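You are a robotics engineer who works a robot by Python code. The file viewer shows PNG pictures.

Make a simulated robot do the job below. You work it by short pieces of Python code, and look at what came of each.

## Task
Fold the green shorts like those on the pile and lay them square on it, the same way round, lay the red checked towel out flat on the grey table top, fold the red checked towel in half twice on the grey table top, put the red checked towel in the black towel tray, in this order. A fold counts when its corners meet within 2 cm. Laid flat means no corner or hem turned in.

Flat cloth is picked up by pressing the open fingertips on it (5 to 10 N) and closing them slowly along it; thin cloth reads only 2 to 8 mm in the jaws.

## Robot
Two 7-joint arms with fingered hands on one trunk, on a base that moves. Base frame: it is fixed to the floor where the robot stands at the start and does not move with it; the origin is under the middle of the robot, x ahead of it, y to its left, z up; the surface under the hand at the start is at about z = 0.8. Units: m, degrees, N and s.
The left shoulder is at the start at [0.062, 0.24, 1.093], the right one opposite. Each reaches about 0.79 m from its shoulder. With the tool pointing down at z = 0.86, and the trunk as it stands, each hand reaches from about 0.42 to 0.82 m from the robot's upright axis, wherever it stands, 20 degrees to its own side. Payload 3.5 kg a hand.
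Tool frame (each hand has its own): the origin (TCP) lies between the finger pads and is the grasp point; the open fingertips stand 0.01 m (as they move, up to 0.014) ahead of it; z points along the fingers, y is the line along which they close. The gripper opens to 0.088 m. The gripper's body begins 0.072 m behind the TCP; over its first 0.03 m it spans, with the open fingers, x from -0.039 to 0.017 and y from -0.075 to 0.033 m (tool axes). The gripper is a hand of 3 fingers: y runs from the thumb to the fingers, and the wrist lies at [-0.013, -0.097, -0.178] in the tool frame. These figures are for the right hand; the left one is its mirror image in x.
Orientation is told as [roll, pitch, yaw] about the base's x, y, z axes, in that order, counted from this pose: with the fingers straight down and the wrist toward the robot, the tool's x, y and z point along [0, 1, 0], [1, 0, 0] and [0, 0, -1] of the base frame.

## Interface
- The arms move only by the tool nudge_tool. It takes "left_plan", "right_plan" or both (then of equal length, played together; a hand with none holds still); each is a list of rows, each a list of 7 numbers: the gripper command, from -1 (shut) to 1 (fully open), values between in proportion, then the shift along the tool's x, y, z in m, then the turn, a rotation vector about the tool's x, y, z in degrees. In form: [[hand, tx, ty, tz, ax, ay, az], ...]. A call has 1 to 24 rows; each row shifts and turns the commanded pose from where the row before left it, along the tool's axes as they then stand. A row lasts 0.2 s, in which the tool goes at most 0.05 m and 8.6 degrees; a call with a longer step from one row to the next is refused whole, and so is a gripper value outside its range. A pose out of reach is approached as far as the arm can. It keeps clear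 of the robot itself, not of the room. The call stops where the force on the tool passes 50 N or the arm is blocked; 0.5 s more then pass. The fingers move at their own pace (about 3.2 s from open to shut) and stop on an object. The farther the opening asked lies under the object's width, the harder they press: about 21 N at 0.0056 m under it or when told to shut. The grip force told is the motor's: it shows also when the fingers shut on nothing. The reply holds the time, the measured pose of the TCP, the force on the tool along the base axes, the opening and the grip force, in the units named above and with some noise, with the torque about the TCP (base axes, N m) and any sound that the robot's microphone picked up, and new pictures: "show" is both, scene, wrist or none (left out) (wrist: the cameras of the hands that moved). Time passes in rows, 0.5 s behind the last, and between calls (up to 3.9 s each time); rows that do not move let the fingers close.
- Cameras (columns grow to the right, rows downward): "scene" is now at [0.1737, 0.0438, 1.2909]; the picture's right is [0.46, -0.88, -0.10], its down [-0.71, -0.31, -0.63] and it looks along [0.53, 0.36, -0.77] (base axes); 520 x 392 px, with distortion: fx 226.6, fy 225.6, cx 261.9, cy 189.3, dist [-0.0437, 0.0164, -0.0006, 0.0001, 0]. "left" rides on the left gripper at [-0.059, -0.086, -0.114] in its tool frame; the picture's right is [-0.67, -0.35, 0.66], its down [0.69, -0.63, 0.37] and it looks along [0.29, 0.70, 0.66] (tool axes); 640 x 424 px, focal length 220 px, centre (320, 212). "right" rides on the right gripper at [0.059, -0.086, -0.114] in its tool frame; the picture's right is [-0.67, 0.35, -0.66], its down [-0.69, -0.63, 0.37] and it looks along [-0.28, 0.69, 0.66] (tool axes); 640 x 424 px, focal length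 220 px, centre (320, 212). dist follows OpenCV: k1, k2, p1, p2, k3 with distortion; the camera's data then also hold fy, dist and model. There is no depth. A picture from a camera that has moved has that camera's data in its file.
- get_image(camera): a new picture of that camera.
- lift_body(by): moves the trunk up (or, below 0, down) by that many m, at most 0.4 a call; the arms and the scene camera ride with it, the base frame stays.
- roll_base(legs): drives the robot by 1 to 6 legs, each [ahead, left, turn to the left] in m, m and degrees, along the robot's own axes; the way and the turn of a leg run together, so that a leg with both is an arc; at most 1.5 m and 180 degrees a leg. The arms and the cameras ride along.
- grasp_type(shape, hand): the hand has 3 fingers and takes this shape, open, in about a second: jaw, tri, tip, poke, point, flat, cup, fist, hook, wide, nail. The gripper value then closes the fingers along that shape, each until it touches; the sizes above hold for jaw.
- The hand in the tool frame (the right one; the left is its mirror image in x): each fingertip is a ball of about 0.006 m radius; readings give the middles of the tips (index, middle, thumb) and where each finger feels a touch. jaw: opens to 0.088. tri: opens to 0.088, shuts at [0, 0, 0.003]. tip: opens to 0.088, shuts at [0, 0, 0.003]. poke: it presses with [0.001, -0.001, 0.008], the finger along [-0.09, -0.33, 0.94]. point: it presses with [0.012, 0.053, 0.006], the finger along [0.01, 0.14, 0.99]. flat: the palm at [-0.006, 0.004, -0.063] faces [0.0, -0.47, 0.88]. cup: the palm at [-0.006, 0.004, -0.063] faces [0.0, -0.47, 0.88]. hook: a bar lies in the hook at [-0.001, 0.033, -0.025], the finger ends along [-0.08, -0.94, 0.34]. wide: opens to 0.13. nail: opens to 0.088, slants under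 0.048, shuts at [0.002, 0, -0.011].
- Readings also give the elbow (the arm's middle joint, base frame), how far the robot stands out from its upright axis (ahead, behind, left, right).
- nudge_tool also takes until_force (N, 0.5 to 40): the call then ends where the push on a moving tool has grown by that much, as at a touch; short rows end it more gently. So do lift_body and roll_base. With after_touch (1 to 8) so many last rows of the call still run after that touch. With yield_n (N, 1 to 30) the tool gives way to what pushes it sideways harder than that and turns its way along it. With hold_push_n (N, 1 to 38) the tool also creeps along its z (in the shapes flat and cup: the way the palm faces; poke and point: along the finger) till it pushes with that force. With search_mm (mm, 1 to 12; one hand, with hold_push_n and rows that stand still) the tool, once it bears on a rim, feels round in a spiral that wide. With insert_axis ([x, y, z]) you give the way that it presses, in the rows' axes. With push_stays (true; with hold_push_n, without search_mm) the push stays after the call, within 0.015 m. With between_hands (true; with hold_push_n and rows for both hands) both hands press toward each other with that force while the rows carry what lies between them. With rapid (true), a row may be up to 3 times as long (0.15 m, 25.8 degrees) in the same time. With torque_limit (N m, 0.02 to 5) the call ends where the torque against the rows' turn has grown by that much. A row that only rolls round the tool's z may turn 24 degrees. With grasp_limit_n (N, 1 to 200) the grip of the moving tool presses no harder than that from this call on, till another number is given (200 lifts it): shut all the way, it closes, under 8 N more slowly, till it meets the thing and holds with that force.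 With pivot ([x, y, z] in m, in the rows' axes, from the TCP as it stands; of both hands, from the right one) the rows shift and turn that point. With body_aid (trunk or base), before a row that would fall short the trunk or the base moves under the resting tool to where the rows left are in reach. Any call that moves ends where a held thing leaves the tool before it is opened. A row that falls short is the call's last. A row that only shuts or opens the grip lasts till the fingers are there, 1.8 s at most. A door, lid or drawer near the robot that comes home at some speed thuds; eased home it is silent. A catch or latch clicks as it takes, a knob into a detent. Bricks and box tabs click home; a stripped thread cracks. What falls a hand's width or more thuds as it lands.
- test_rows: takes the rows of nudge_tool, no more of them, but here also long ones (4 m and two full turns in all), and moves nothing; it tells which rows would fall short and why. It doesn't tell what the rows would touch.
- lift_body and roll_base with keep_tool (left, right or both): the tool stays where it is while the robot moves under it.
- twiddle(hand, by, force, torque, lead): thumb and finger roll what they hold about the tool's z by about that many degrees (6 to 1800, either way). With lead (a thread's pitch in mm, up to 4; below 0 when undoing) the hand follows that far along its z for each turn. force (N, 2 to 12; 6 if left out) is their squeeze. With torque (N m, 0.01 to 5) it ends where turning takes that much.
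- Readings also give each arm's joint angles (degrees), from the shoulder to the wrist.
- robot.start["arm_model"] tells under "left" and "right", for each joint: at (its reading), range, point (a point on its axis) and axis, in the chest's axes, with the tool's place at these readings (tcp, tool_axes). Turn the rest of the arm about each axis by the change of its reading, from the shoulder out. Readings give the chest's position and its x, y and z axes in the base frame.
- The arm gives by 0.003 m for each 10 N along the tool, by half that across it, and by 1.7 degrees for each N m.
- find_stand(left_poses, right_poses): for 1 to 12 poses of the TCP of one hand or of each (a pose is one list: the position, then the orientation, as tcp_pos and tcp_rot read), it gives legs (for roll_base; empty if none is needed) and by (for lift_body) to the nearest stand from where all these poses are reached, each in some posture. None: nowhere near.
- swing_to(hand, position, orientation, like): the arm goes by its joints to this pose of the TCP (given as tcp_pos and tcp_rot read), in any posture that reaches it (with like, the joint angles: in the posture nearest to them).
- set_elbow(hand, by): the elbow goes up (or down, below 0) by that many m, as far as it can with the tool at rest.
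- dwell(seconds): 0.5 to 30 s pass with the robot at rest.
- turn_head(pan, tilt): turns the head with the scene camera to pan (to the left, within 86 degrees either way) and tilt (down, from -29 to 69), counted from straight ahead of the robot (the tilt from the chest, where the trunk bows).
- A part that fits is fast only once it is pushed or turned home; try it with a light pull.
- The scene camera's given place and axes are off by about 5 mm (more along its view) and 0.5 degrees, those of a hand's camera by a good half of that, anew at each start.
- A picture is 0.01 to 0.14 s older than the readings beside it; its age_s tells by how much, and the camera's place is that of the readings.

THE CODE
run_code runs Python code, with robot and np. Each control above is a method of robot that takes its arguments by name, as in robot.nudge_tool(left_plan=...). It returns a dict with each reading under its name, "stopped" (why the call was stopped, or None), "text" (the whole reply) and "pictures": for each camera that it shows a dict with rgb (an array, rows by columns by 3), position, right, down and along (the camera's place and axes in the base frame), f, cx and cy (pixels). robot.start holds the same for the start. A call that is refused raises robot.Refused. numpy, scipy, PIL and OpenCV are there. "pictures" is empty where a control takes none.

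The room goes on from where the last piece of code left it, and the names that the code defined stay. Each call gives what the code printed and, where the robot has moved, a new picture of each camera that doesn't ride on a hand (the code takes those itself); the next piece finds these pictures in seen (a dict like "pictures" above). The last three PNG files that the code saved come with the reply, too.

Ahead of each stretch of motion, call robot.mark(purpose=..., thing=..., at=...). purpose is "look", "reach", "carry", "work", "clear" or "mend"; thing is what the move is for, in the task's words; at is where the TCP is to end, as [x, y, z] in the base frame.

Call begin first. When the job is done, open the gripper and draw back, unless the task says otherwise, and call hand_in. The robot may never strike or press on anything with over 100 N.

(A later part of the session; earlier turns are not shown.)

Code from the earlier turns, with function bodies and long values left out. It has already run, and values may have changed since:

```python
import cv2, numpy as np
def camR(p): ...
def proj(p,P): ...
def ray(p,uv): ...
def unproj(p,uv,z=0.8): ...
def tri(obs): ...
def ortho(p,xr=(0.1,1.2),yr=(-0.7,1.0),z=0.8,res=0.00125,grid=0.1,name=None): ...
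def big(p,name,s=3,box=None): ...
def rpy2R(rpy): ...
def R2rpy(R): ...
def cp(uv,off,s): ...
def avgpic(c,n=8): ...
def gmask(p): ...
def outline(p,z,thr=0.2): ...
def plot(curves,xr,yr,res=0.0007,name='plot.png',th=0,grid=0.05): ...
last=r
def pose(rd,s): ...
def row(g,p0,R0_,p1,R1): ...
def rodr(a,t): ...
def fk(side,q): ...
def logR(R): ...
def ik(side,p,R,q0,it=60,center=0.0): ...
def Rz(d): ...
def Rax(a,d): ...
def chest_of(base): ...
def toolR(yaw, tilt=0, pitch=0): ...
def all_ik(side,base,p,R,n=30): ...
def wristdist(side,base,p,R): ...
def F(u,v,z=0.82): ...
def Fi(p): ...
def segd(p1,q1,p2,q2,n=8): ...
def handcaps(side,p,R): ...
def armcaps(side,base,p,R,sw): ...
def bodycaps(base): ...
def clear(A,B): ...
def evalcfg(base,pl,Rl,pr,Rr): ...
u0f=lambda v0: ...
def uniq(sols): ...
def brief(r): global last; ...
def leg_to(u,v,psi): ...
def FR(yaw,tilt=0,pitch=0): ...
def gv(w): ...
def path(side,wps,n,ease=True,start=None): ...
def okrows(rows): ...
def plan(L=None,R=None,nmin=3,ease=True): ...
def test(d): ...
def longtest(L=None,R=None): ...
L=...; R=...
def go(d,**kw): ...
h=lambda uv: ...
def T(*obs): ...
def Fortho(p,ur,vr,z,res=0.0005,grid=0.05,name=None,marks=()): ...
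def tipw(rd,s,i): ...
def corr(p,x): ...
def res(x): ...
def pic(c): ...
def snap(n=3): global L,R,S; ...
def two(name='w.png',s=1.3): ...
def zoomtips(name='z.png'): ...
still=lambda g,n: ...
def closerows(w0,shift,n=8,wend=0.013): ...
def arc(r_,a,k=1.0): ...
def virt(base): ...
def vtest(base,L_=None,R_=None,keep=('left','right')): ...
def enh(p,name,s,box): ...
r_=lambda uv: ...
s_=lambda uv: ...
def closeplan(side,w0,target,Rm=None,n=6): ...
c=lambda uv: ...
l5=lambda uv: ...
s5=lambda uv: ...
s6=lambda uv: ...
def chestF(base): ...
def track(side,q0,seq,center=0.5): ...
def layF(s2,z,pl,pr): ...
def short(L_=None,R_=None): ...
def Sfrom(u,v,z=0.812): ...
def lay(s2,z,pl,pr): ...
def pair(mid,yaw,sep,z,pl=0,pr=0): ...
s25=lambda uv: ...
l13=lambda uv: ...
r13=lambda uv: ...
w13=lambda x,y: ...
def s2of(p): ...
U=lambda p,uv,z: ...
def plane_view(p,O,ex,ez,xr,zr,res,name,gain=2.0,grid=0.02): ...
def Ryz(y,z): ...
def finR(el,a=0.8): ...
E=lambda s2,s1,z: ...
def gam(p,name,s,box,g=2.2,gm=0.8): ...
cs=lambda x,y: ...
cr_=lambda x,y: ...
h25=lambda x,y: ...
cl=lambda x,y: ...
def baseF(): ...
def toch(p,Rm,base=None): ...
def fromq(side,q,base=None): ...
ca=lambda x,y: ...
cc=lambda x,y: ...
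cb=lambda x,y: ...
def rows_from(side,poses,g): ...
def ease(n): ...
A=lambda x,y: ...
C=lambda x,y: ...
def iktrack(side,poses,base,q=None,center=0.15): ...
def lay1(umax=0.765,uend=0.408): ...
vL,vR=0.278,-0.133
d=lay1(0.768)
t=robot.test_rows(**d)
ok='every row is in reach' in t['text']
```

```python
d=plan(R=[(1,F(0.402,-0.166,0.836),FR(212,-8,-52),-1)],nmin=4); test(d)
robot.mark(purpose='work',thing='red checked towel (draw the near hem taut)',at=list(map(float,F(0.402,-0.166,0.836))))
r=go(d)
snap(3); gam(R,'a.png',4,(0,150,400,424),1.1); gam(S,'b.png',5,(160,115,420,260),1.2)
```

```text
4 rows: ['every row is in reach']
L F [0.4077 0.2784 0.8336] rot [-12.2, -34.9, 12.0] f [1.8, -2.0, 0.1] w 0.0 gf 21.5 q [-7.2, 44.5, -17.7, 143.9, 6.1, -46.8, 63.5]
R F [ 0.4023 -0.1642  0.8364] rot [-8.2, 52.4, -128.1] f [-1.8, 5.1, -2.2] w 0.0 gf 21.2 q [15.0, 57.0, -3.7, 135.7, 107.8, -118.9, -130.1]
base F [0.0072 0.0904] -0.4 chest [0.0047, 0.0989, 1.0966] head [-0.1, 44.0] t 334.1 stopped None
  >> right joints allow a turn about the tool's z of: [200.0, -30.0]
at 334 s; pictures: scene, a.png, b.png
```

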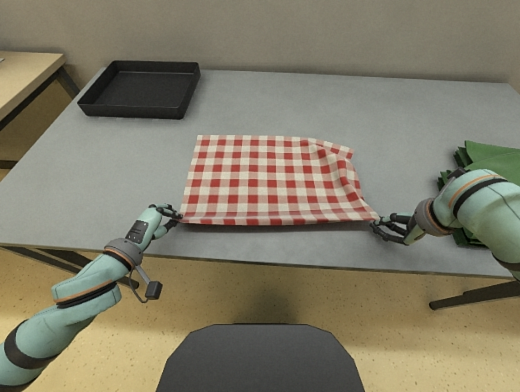

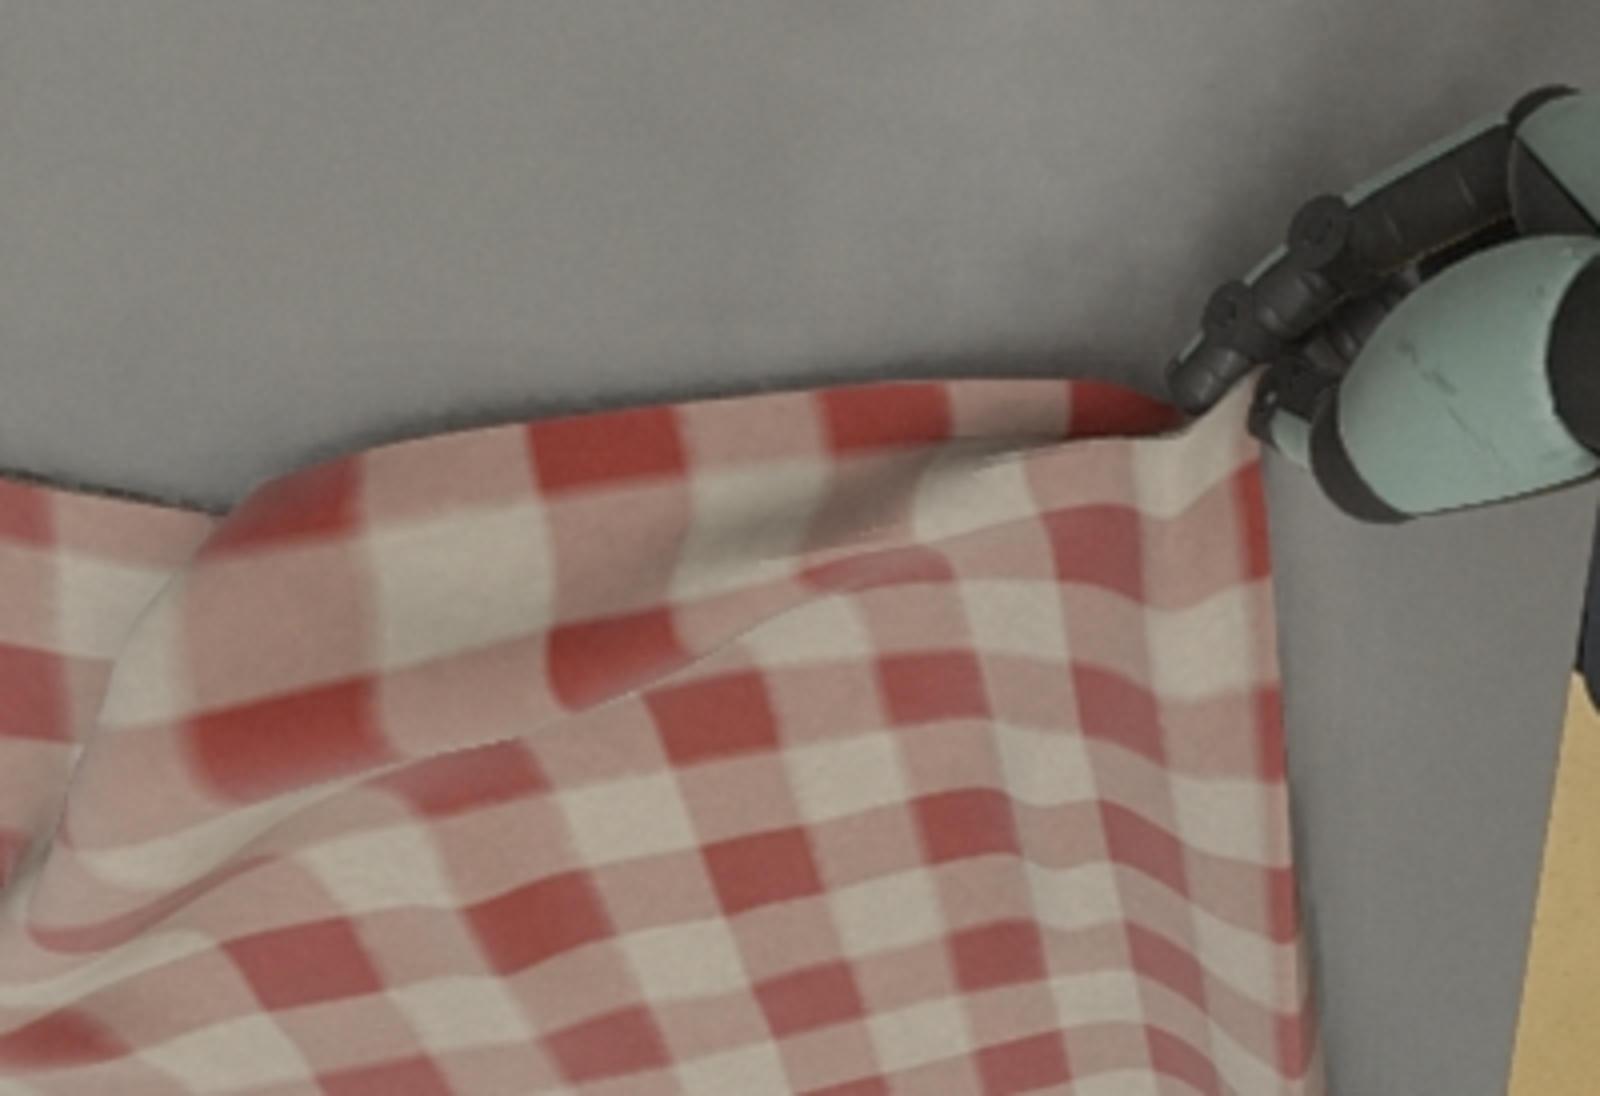

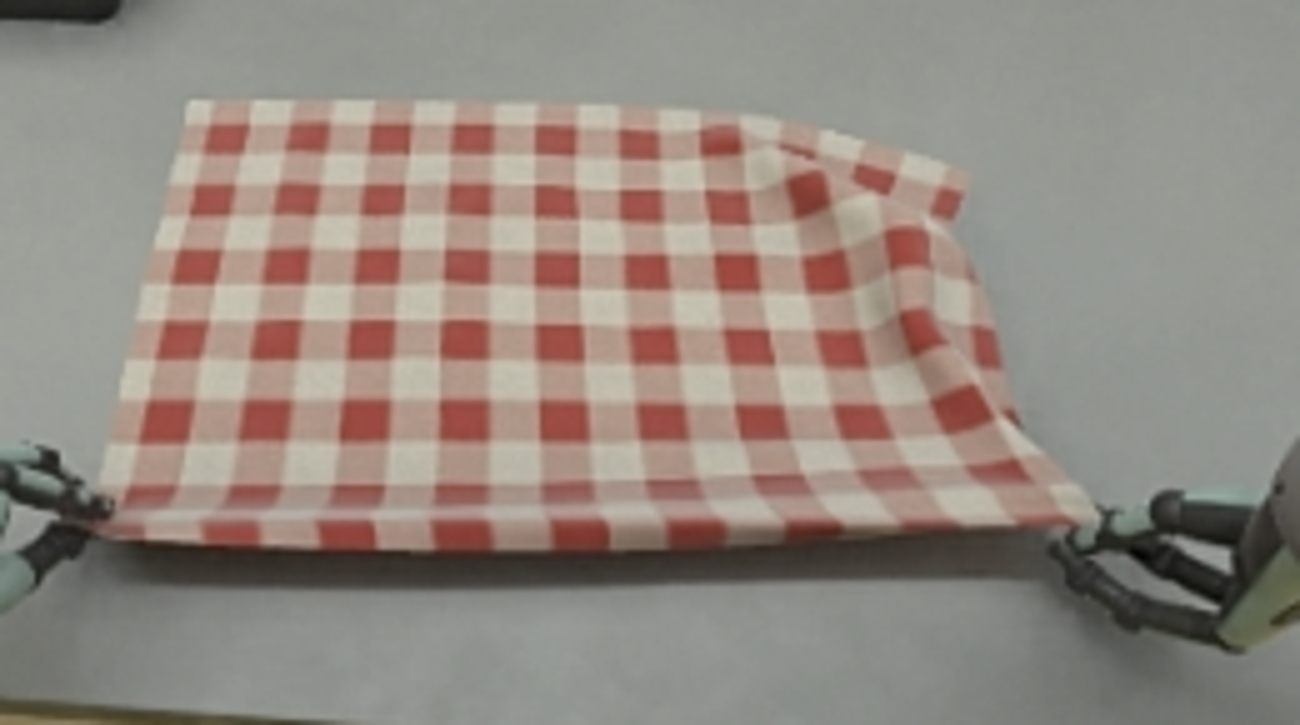

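```python
tg=F(0.398,-0.153,0.862); Rg=FR(212,-8,-52)
rows=path('right',[(1,tg,Rg,-1)],3)+still(gv(0.03),1)
robot.mark(purpose='clear',thing='red checked towel (right corner)',at=list(map(float,tg)))
r=go({'right_plan':rows})
snap(3); gam(R,'a.png',3,(0,100,440,424),1.1); gam(S,'b.png',5,(160,115,420,260),1.2); print(last['right_fingertips'])
```

```text
L F [0.4078 0.2798 0.8335] rot [-12.0, -34.9, 11.9] f [0.0, 3.5, -1.1] w 0.0 gf 20.8 q [-7.3, 44.7, -17.4, 144.1, 6.3, -46.9, 63.5]
R F [ 0.3976 -0.155   0.8614] rot [-7.5, 52.0, -127.7] f [1.2, -0.9, -3.1] w 0.029 gf 0.1 q [19.4, 61.4, -4.8, 138.7, 113.3, -119.8, -123.2]
base F [0.0072 0.0904] -0.4 chest [0.005, 0.0991, 1.0959] head [-0.1, 44.0] t 335.8 stopped None
  >> right joints allow a turn about the tool's z of: [190.0, -10.0]
[[0.005, 0.0213, 0.0028], [-0.0089, 0.0212, 0.0041], [0.0003, -0.0221, 0.0028]]
at 336 s; pictures: scene, a.png, b.png
```

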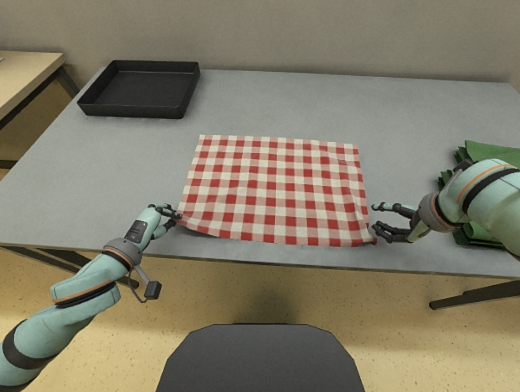

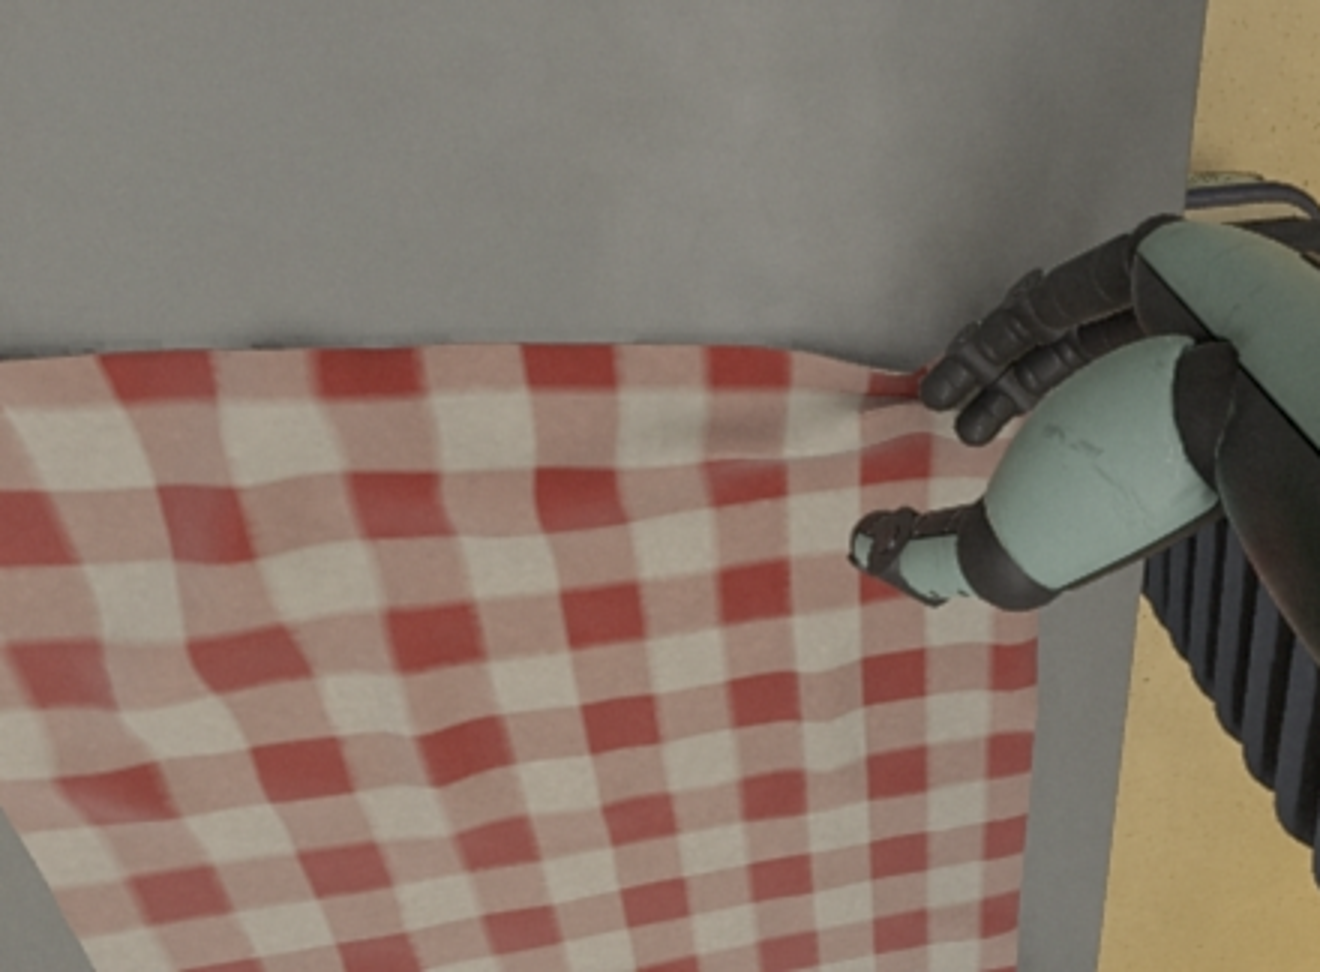

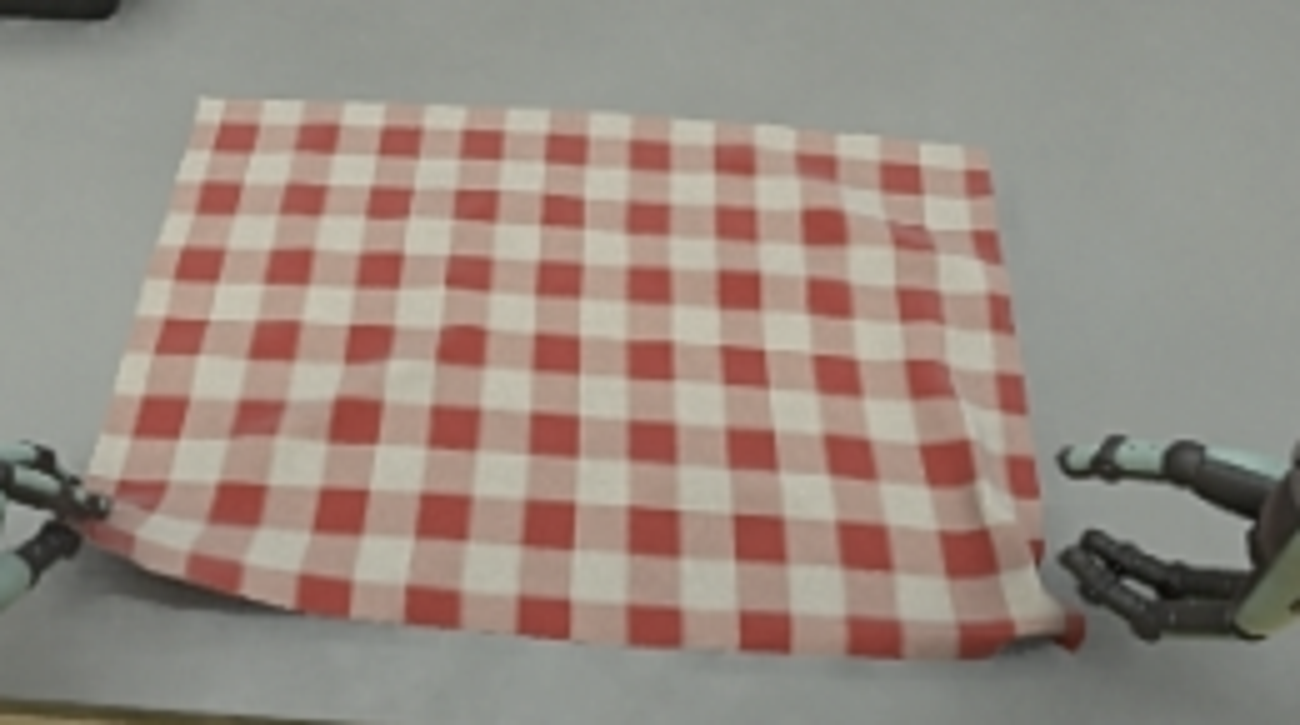

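```python
g=gv(0.035); pL,RL=pose(last,'left')
rows=still(gv(0.02),1)+path('left',[(0.4,F(0.404,0.325,0.848),FR(-14,-12,30),g),(1,F(0.45,0.345,0.915),FR(-45,-6,10),g)],8)
d={'left_plan':rows}; print(okrows(rows)); test(d)
robot.mark(purpose='clear',thing='red checked towel (left corner)',at=list(map(float,F(0.45,0.345,0.915))))
r=go(d)
snap(4); two('w.png'); Fortho(S,(0.3,0.78),(-0.25,0.38),0.8,res=0.0005,name='o.png'); gam(S,'b.png',12,(330,190,400,260),1.2)
```

```text
False
9 rows: ['every row is in reach']
Traceback (most recent call last):
  File "code159", line 5, in <module>
    r=go(d)
  File "code16", line 5, in go
    r=robot.nudge_tool(**{k:v[i:i+24] for k,v in d.items()},**kw)
Refused: row 6 steps farther than a row can; nothing moved
at 336 s; pictures: scene
```

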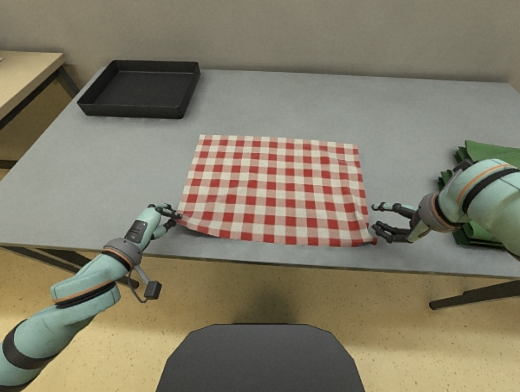

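```python
d=plan(L=[(0.35,F(0.404,0.325,0.848),FR(-14,-12,30),g),(1,F(0.45,0.345,0.915),FR(-45,-6,10),g)])
d={'left_plan':still(gv(0.02),1)+d['left_plan']}; test(d)
r=go(d)
snap(4); two('w.png'); Fortho(S,(0.3,0.78),(-0.25,0.38),0.8,res=0.0005,name='o.png'); gam(S,'b.png',12,(330,190,400,260),1.2)
```

```text
9 rows: ['every row is in reach']
L F [0.4497 0.3447 0.9158] rot [-5.9, -10.1, -25.2] f [0.1, 3.4, -1.0] w 0.0356 gf 0.0 q [21.7, 86.4, -10.1, 125.2, 109.6, -51.9, 8.4]
R F [ 0.3973 -0.1544  0.8617] rot [-7.5, 52.0, -127.7] f [1.7, -1.2, -2.5] w 0.0286 gf 0.1 q [19.3, 61.4, -4.7, 138.9, 113.2, -119.8, -123.2]
base F [0.0072 0.0904] -0.4 chest [0.0051, 0.0998, 1.0961] head [-0.1, 44.0] t 338.8 stopped None
  >> left joints allow a turn about the tool's z of: [80.0, -100.0]
at 339 s; pictures: scene, w.png, o.png, b.png
```

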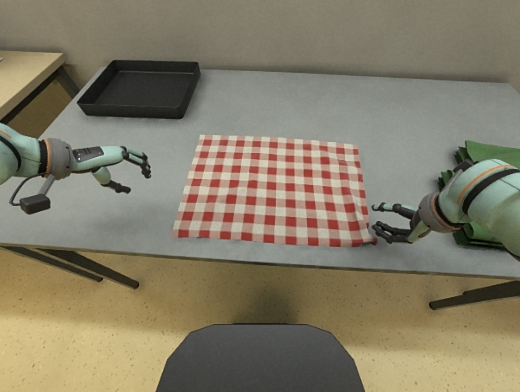

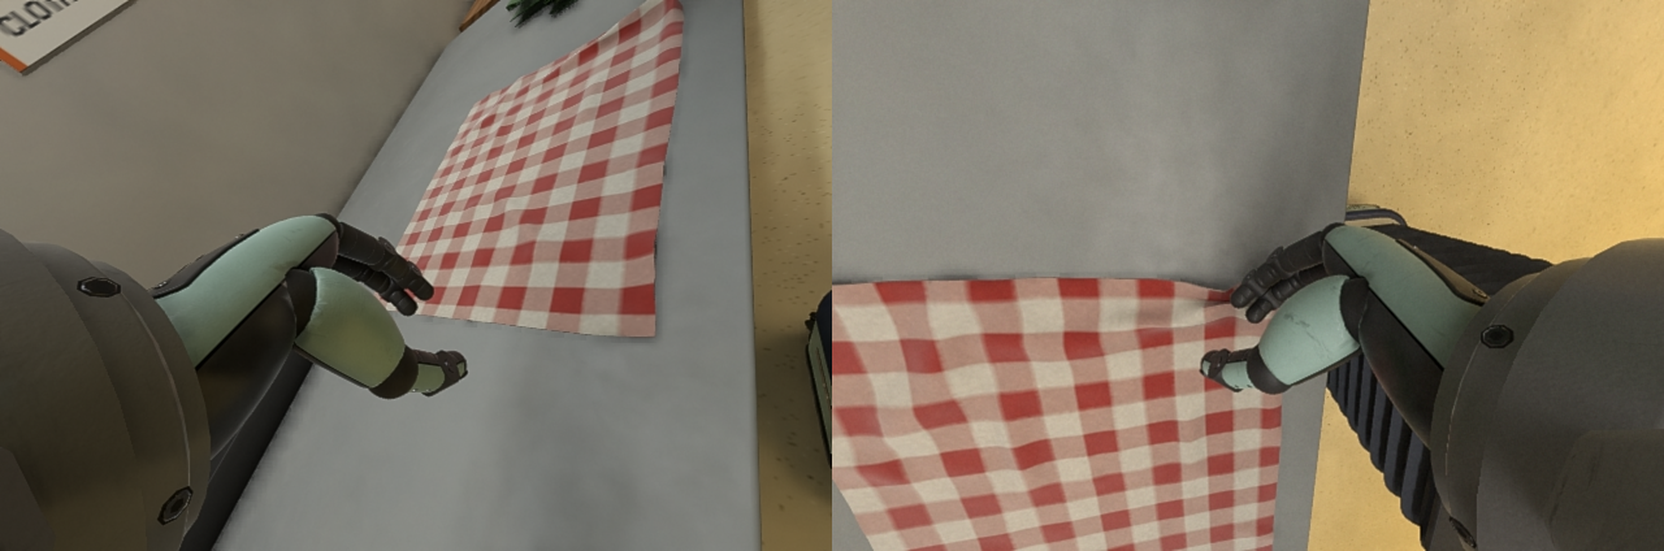

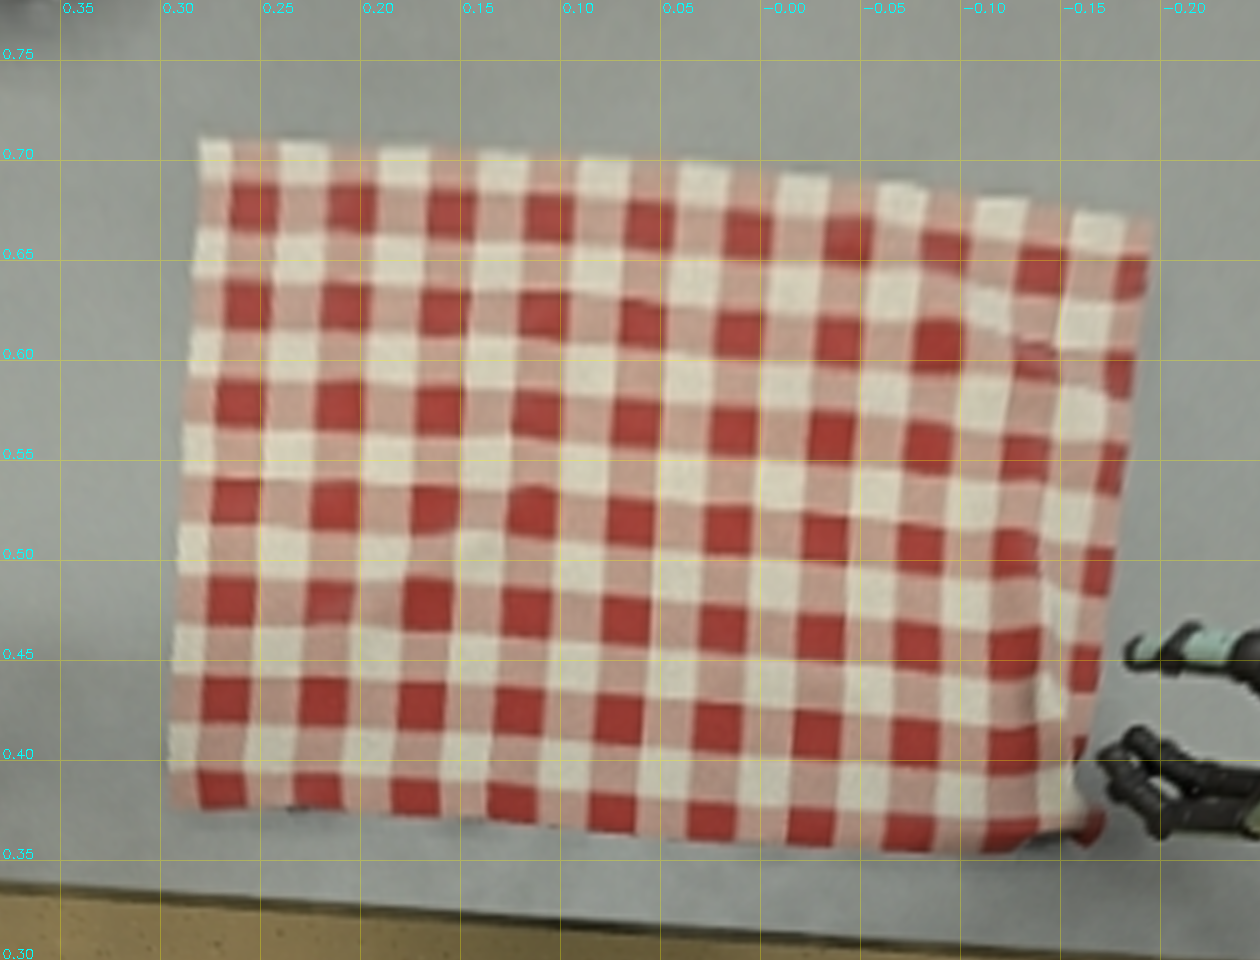

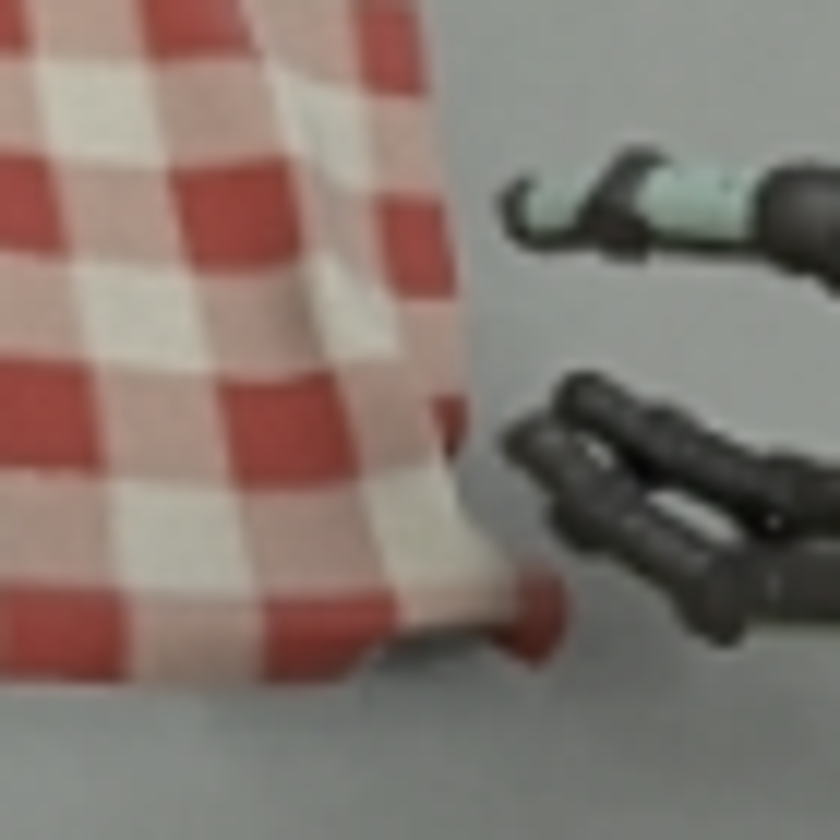

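```python
def camat(side,p,Rm):
    sx=1 if side=='right' else -1
    return dict(position=np.array(p)+Rm@np.array([0.059*sx,-0.086,-0.114]),right=Rm@np.array([-0.67,0.35*sx,-0.66*sx]),down=Rm@np.array([-0.69*sx,-0.63,0.37]),along=Rm@np.array([-0.28*sx,0.69,0.66]))
def pix(c,P):
    d=np.array(P)-c['position']; z=d@c['along']; return np.array([320+220*(d@c['right'])/z,212+220*(d@c['down'])/z]).round(0),round(float(np.linalg.norm(d)),3)
cor=F(0.365,-0.16,0.805)
print(pix(camat('right',*pose(last,'right')),cor))
for pos,Rm,nm in (((0.39,-0.13,0.87),FR(135,0,0),'a'),((0.39,-0.13,0.86),FR(110,0,0),'b'),((0.39,-0.12,0.85),FR(90,0,0),'c'),((0.39,-0.20,0.86),FR(110,0,10),'d'),((0.38,-0.19,0.85),FR(90,0,10),'e')):
    c=camat('right',F(*pos),Rm); print(nm,Fi(c['position']).round(3),pix(c,cor),short(None,[(F(*pos),Rm)]))
gam(L,'a.png',10,(460,0,560,70),1.3)
```

```text
(array([337., 213.]), 0.208)
a [ 0.409 -0.233  0.984] (array([228., 246.]), 0.198) ['every row is in reach']
b [ 0.364 -0.231  0.974] (array([224., 263.]), 0.183) ['every row is in reach']
c [ 0.331 -0.206  0.964] (array([221., 292.]), 0.169) ['every row is in reach']
d [ 0.37  -0.318  0.957] (array([278., 235.]), 0.22) ['every row is in reach']
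e [ 0.321 -0.294  0.947] (array([274., 238.]), 0.201) ['every row is in reach']
at 339 s; pictures: scene, a.png
```

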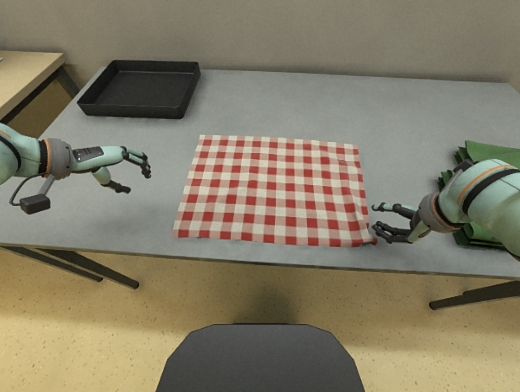

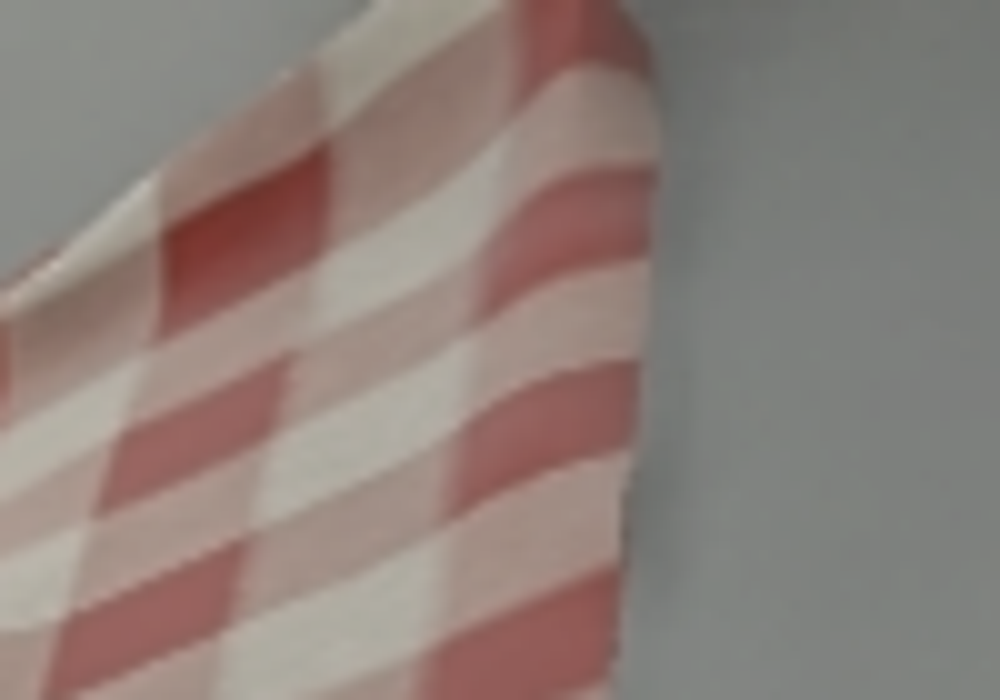

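```python
tg=F(0.385,-0.175,0.852); g=gv(0.03)
d=plan(R=[(0.6,F(0.392,-0.168,0.868),FR(150,-3,-15),g),(1,tg,FR(112,0,5),g)]); test(d)
robot.mark(purpose='reach',thing='curled corner of the red checked towel',at=list(map(float,tg)))
R0=R; r=go(d)
snap(4); gam(R,'a.png',6,(150,150,370,340),1.2); gam(S,'b.png',12,(330,190,400,260),1.2); print(pix(R,cor))
```

```text
19 rows: ['every row is in reach']
L F [0.4502 0.3445 0.9153] rot [-5.9, -10.1, -25.1] f [0.1, 4.3, -0.9] w 0.0356 gf 0.1 q [21.6, 86.5, -9.9, 125.2, 109.7, -51.9, 8.4]
R F [ 0.3856 -0.1751  0.8517] rot [0.4, -5.1, 131.7] f [0.2, -0.2, -1.1] w 0.0286 gf 0.0 q [37.6, 78.9, -30.7, 111.6, 148.5, -93.0, -51.8]
base F [0.0072 0.0904] -0.4 chest [0.0059, 0.0997, 1.0954] head [-0.1, 44.0] t 343.0 stopped None
  >> right joints allow a turn about the tool's z of: [70.0, -190.0]
(array([274., 242.]), 0.203)
at 343 s; pictures: scene, a.png, b.png
```

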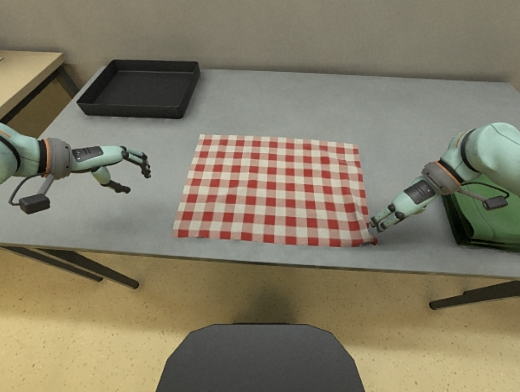

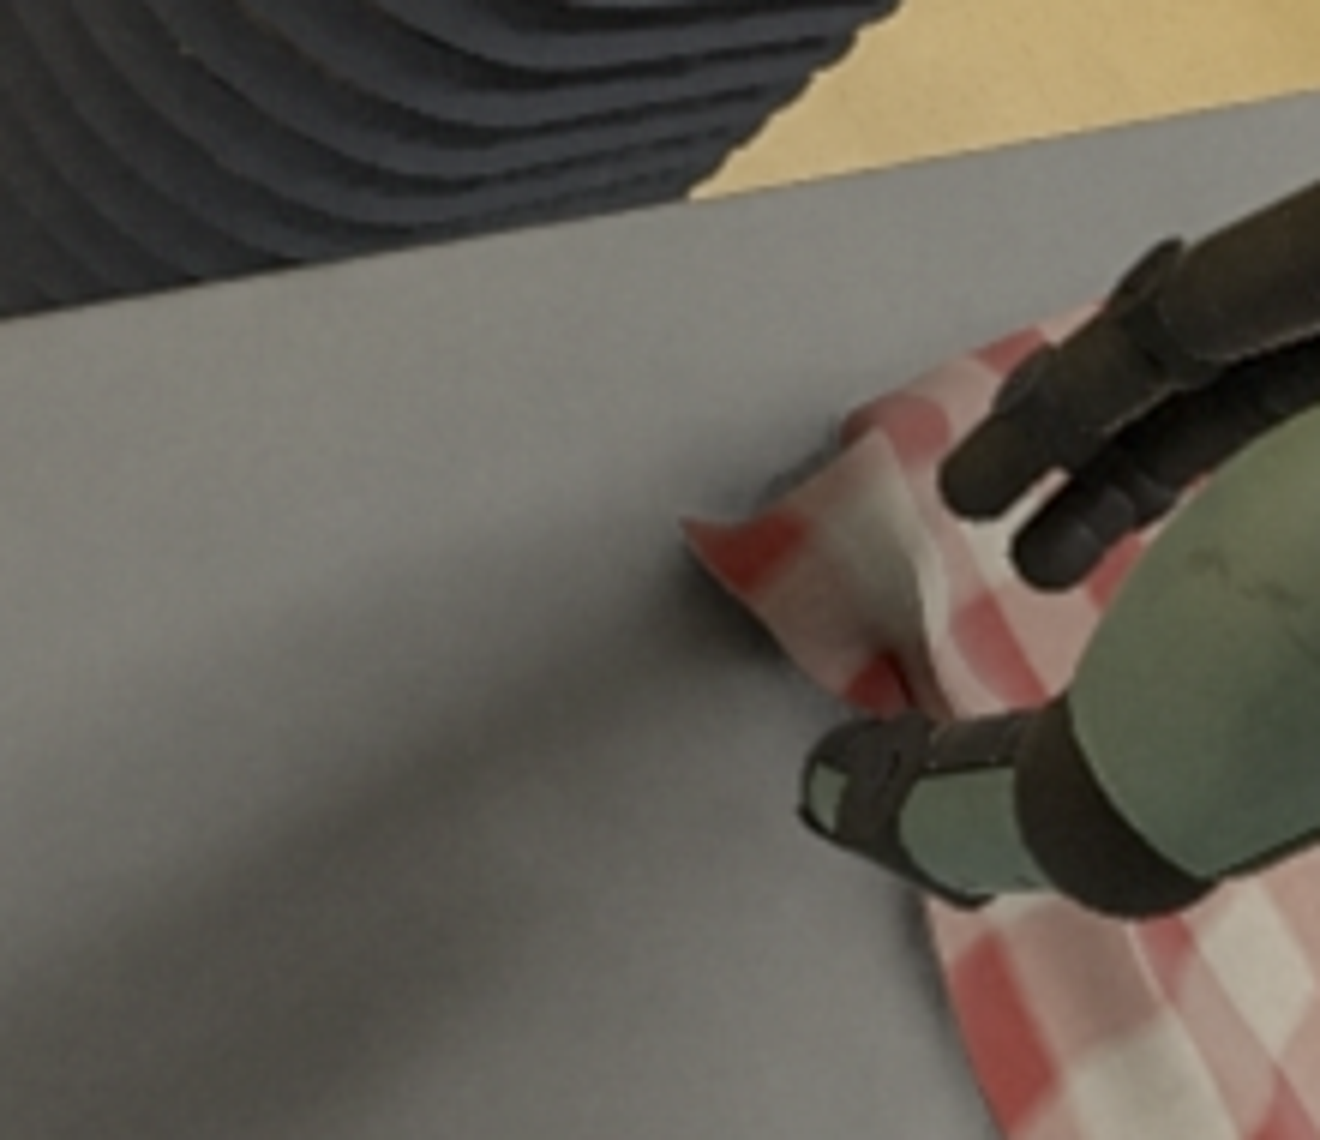

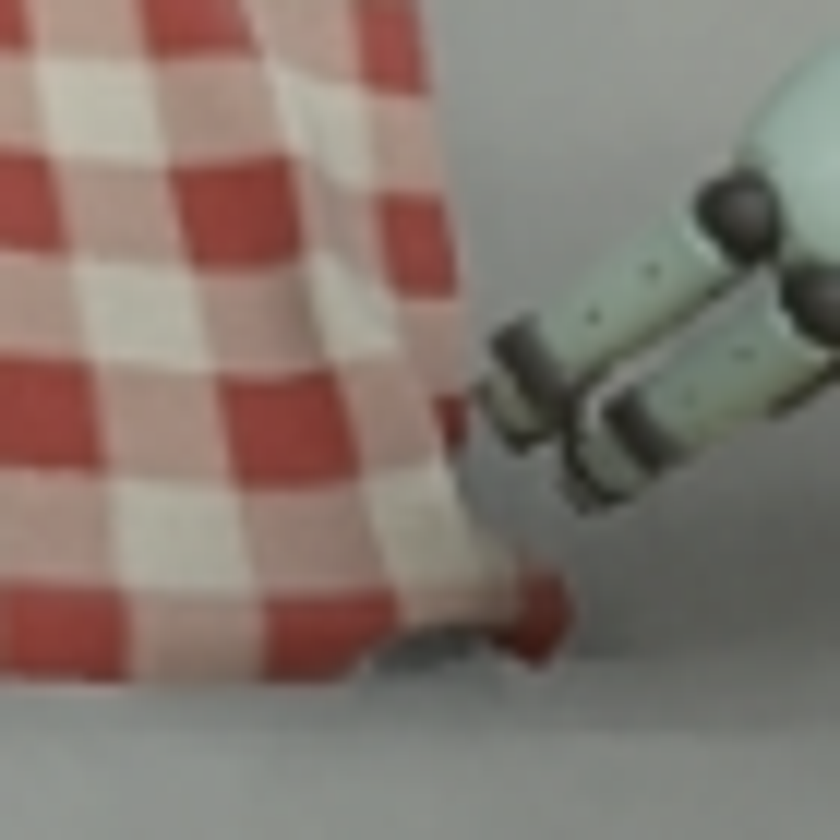

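```python
A=lambda x,y:(150+x/6,150+y/6); B=lambda x,y:(330+x/12,190+y/12)
print('tip',T((R,A(680,518)),(S,B(540,665))))
print('red/pink at hem',T((R,A(748,600)),(S,B(565,580))))
print('red/pink near hem',T((R,A(790,508)),(S,B(495,630))))
print('ridge top',T((R,A(880,430)),(S,B(395,622))))
print('row6 hem',T((R,A(838,700)),(S,B(458,455))))
for z in (0.8,0.805,0.81): print(z,U(R,A(680,518),z),U(R,A(765,560),z),U(R,A(820,620),z))
```

```text
tip (array([ 0.3558, -0.1636,  0.8009]), [0.0005, 0.0005])
red/pink at hem (array([ 0.3702, -0.168 ,  0.8097]), [0.0016, 0.0016])
red/pink near hem (array([ 0.3613, -0.1523,  0.8093]), [0.0022, 0.0022])
ridge top (array([ 0.3593, -0.1317,  0.8148]), [0.0006, 0.0006])
row6 hem (array([ 0.3938, -0.1573,  0.8044]), [0.0021, 0.0021])
0.8 [ 0.3562 -0.1626  0.8   ] [ 0.3682 -0.1529  0.8   ] [ 0.3807 -0.1496  0.8   ]
0.805 [ 0.3565 -0.1665  0.805 ] [ 0.3681 -0.1571  0.805 ] [ 0.3803 -0.1539  0.805 ]
0.81 [ 0.3569 -0.1704  0.81  ] [ 0.3681 -0.1612  0.81  ] [ 0.3799 -0.1582  0.81  ]
at 343 s; pictures: none, as the robot has not moved
```

```python
Rp=FR(108,0,-4); tipl=np.array([0.005,0.0213,0.0028])
p_touch=F(0.3645,-0.1595,0.8095)-Rp@tipl; print(Fi(p_touch).round(4))
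robot.mark(purpose='work',thing='red checked towel (smooth the near right corner)',at=list(map(float,p_touch+F(-0.021,-0.019,0))))
d=plan(R=[(0.6,p_touch+np.array([0,0,0.014]),Rp,g),(1,p_touch,Rp,g)],nmin=4); r=go(d)
dv=Rp.T@F(-0.021,-0.019,0)/5
rows=still(g,3)+[[g,*map(float,dv),0,0,0]]*5
r=robot.nudge_tool(right_plan=rows,hold_push_n=4); brief(r)
snap(3); gam(R,'a.png',5,(170,130,420,340),1.2); Fortho(S,(0.3,0.78),(-0.25,0.38),0.8,res=0.0006,name='o.png')
```

```text
[ 0.3758 -0.178   0.8138]
L F [0.4503 0.3445 0.9153] rot [-5.9, -10.1, -25.1] f [0.2, 4.2, -1.1] w 0.0356 gf 0.0 q [21.6, 86.5, -9.9, 125.2, 109.7, -51.9, 8.4]
R F [ 0.3759 -0.1779  0.8139] rot [-0.1, 3.8, 127.8] f [-0.8, -0.9, -1.1] w 0.0286 gf 0.1 q [33.9, 78.8, -32.2, 117.8, 132.1, -85.3, -46.7]
base F [0.0072 0.0904] -0.4 chest [0.006, 0.0997, 1.0954] head [-0.1, 44.0] t 344.2 stopped None
  >> right joints allow a turn about the tool's z of: [80.0, -200.0]
L F [0.4499 0.345  0.9152] rot [-5.9, -10.1, -25.1] f [0.3, 4.3, -1.2] w 0.0356 gf 0.0 q [21.7, 86.4, -10.0, 125.2, 109.7, -51.9, 8.4]
R F [ 0.3556 -0.1956  0.8119] rot [-0.3, 3.6, 127.7] f [0.5, 0.6, 3.9] w 0.0288 gf 0.0 q [27.0, 83.5, -28.5, 120.1, 133.3, -81.9, -51.9]
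base F [0.0072 0.0904] -0.4 chest [0.0052, 0.0999, 1.0955] head [-0.1, 44.0] t 346.2 stopped None
  >> right joints allow a turn about the tool's z of: [50.0, -180.0]
at 346 s; pictures: scene, a.png, o.png
```

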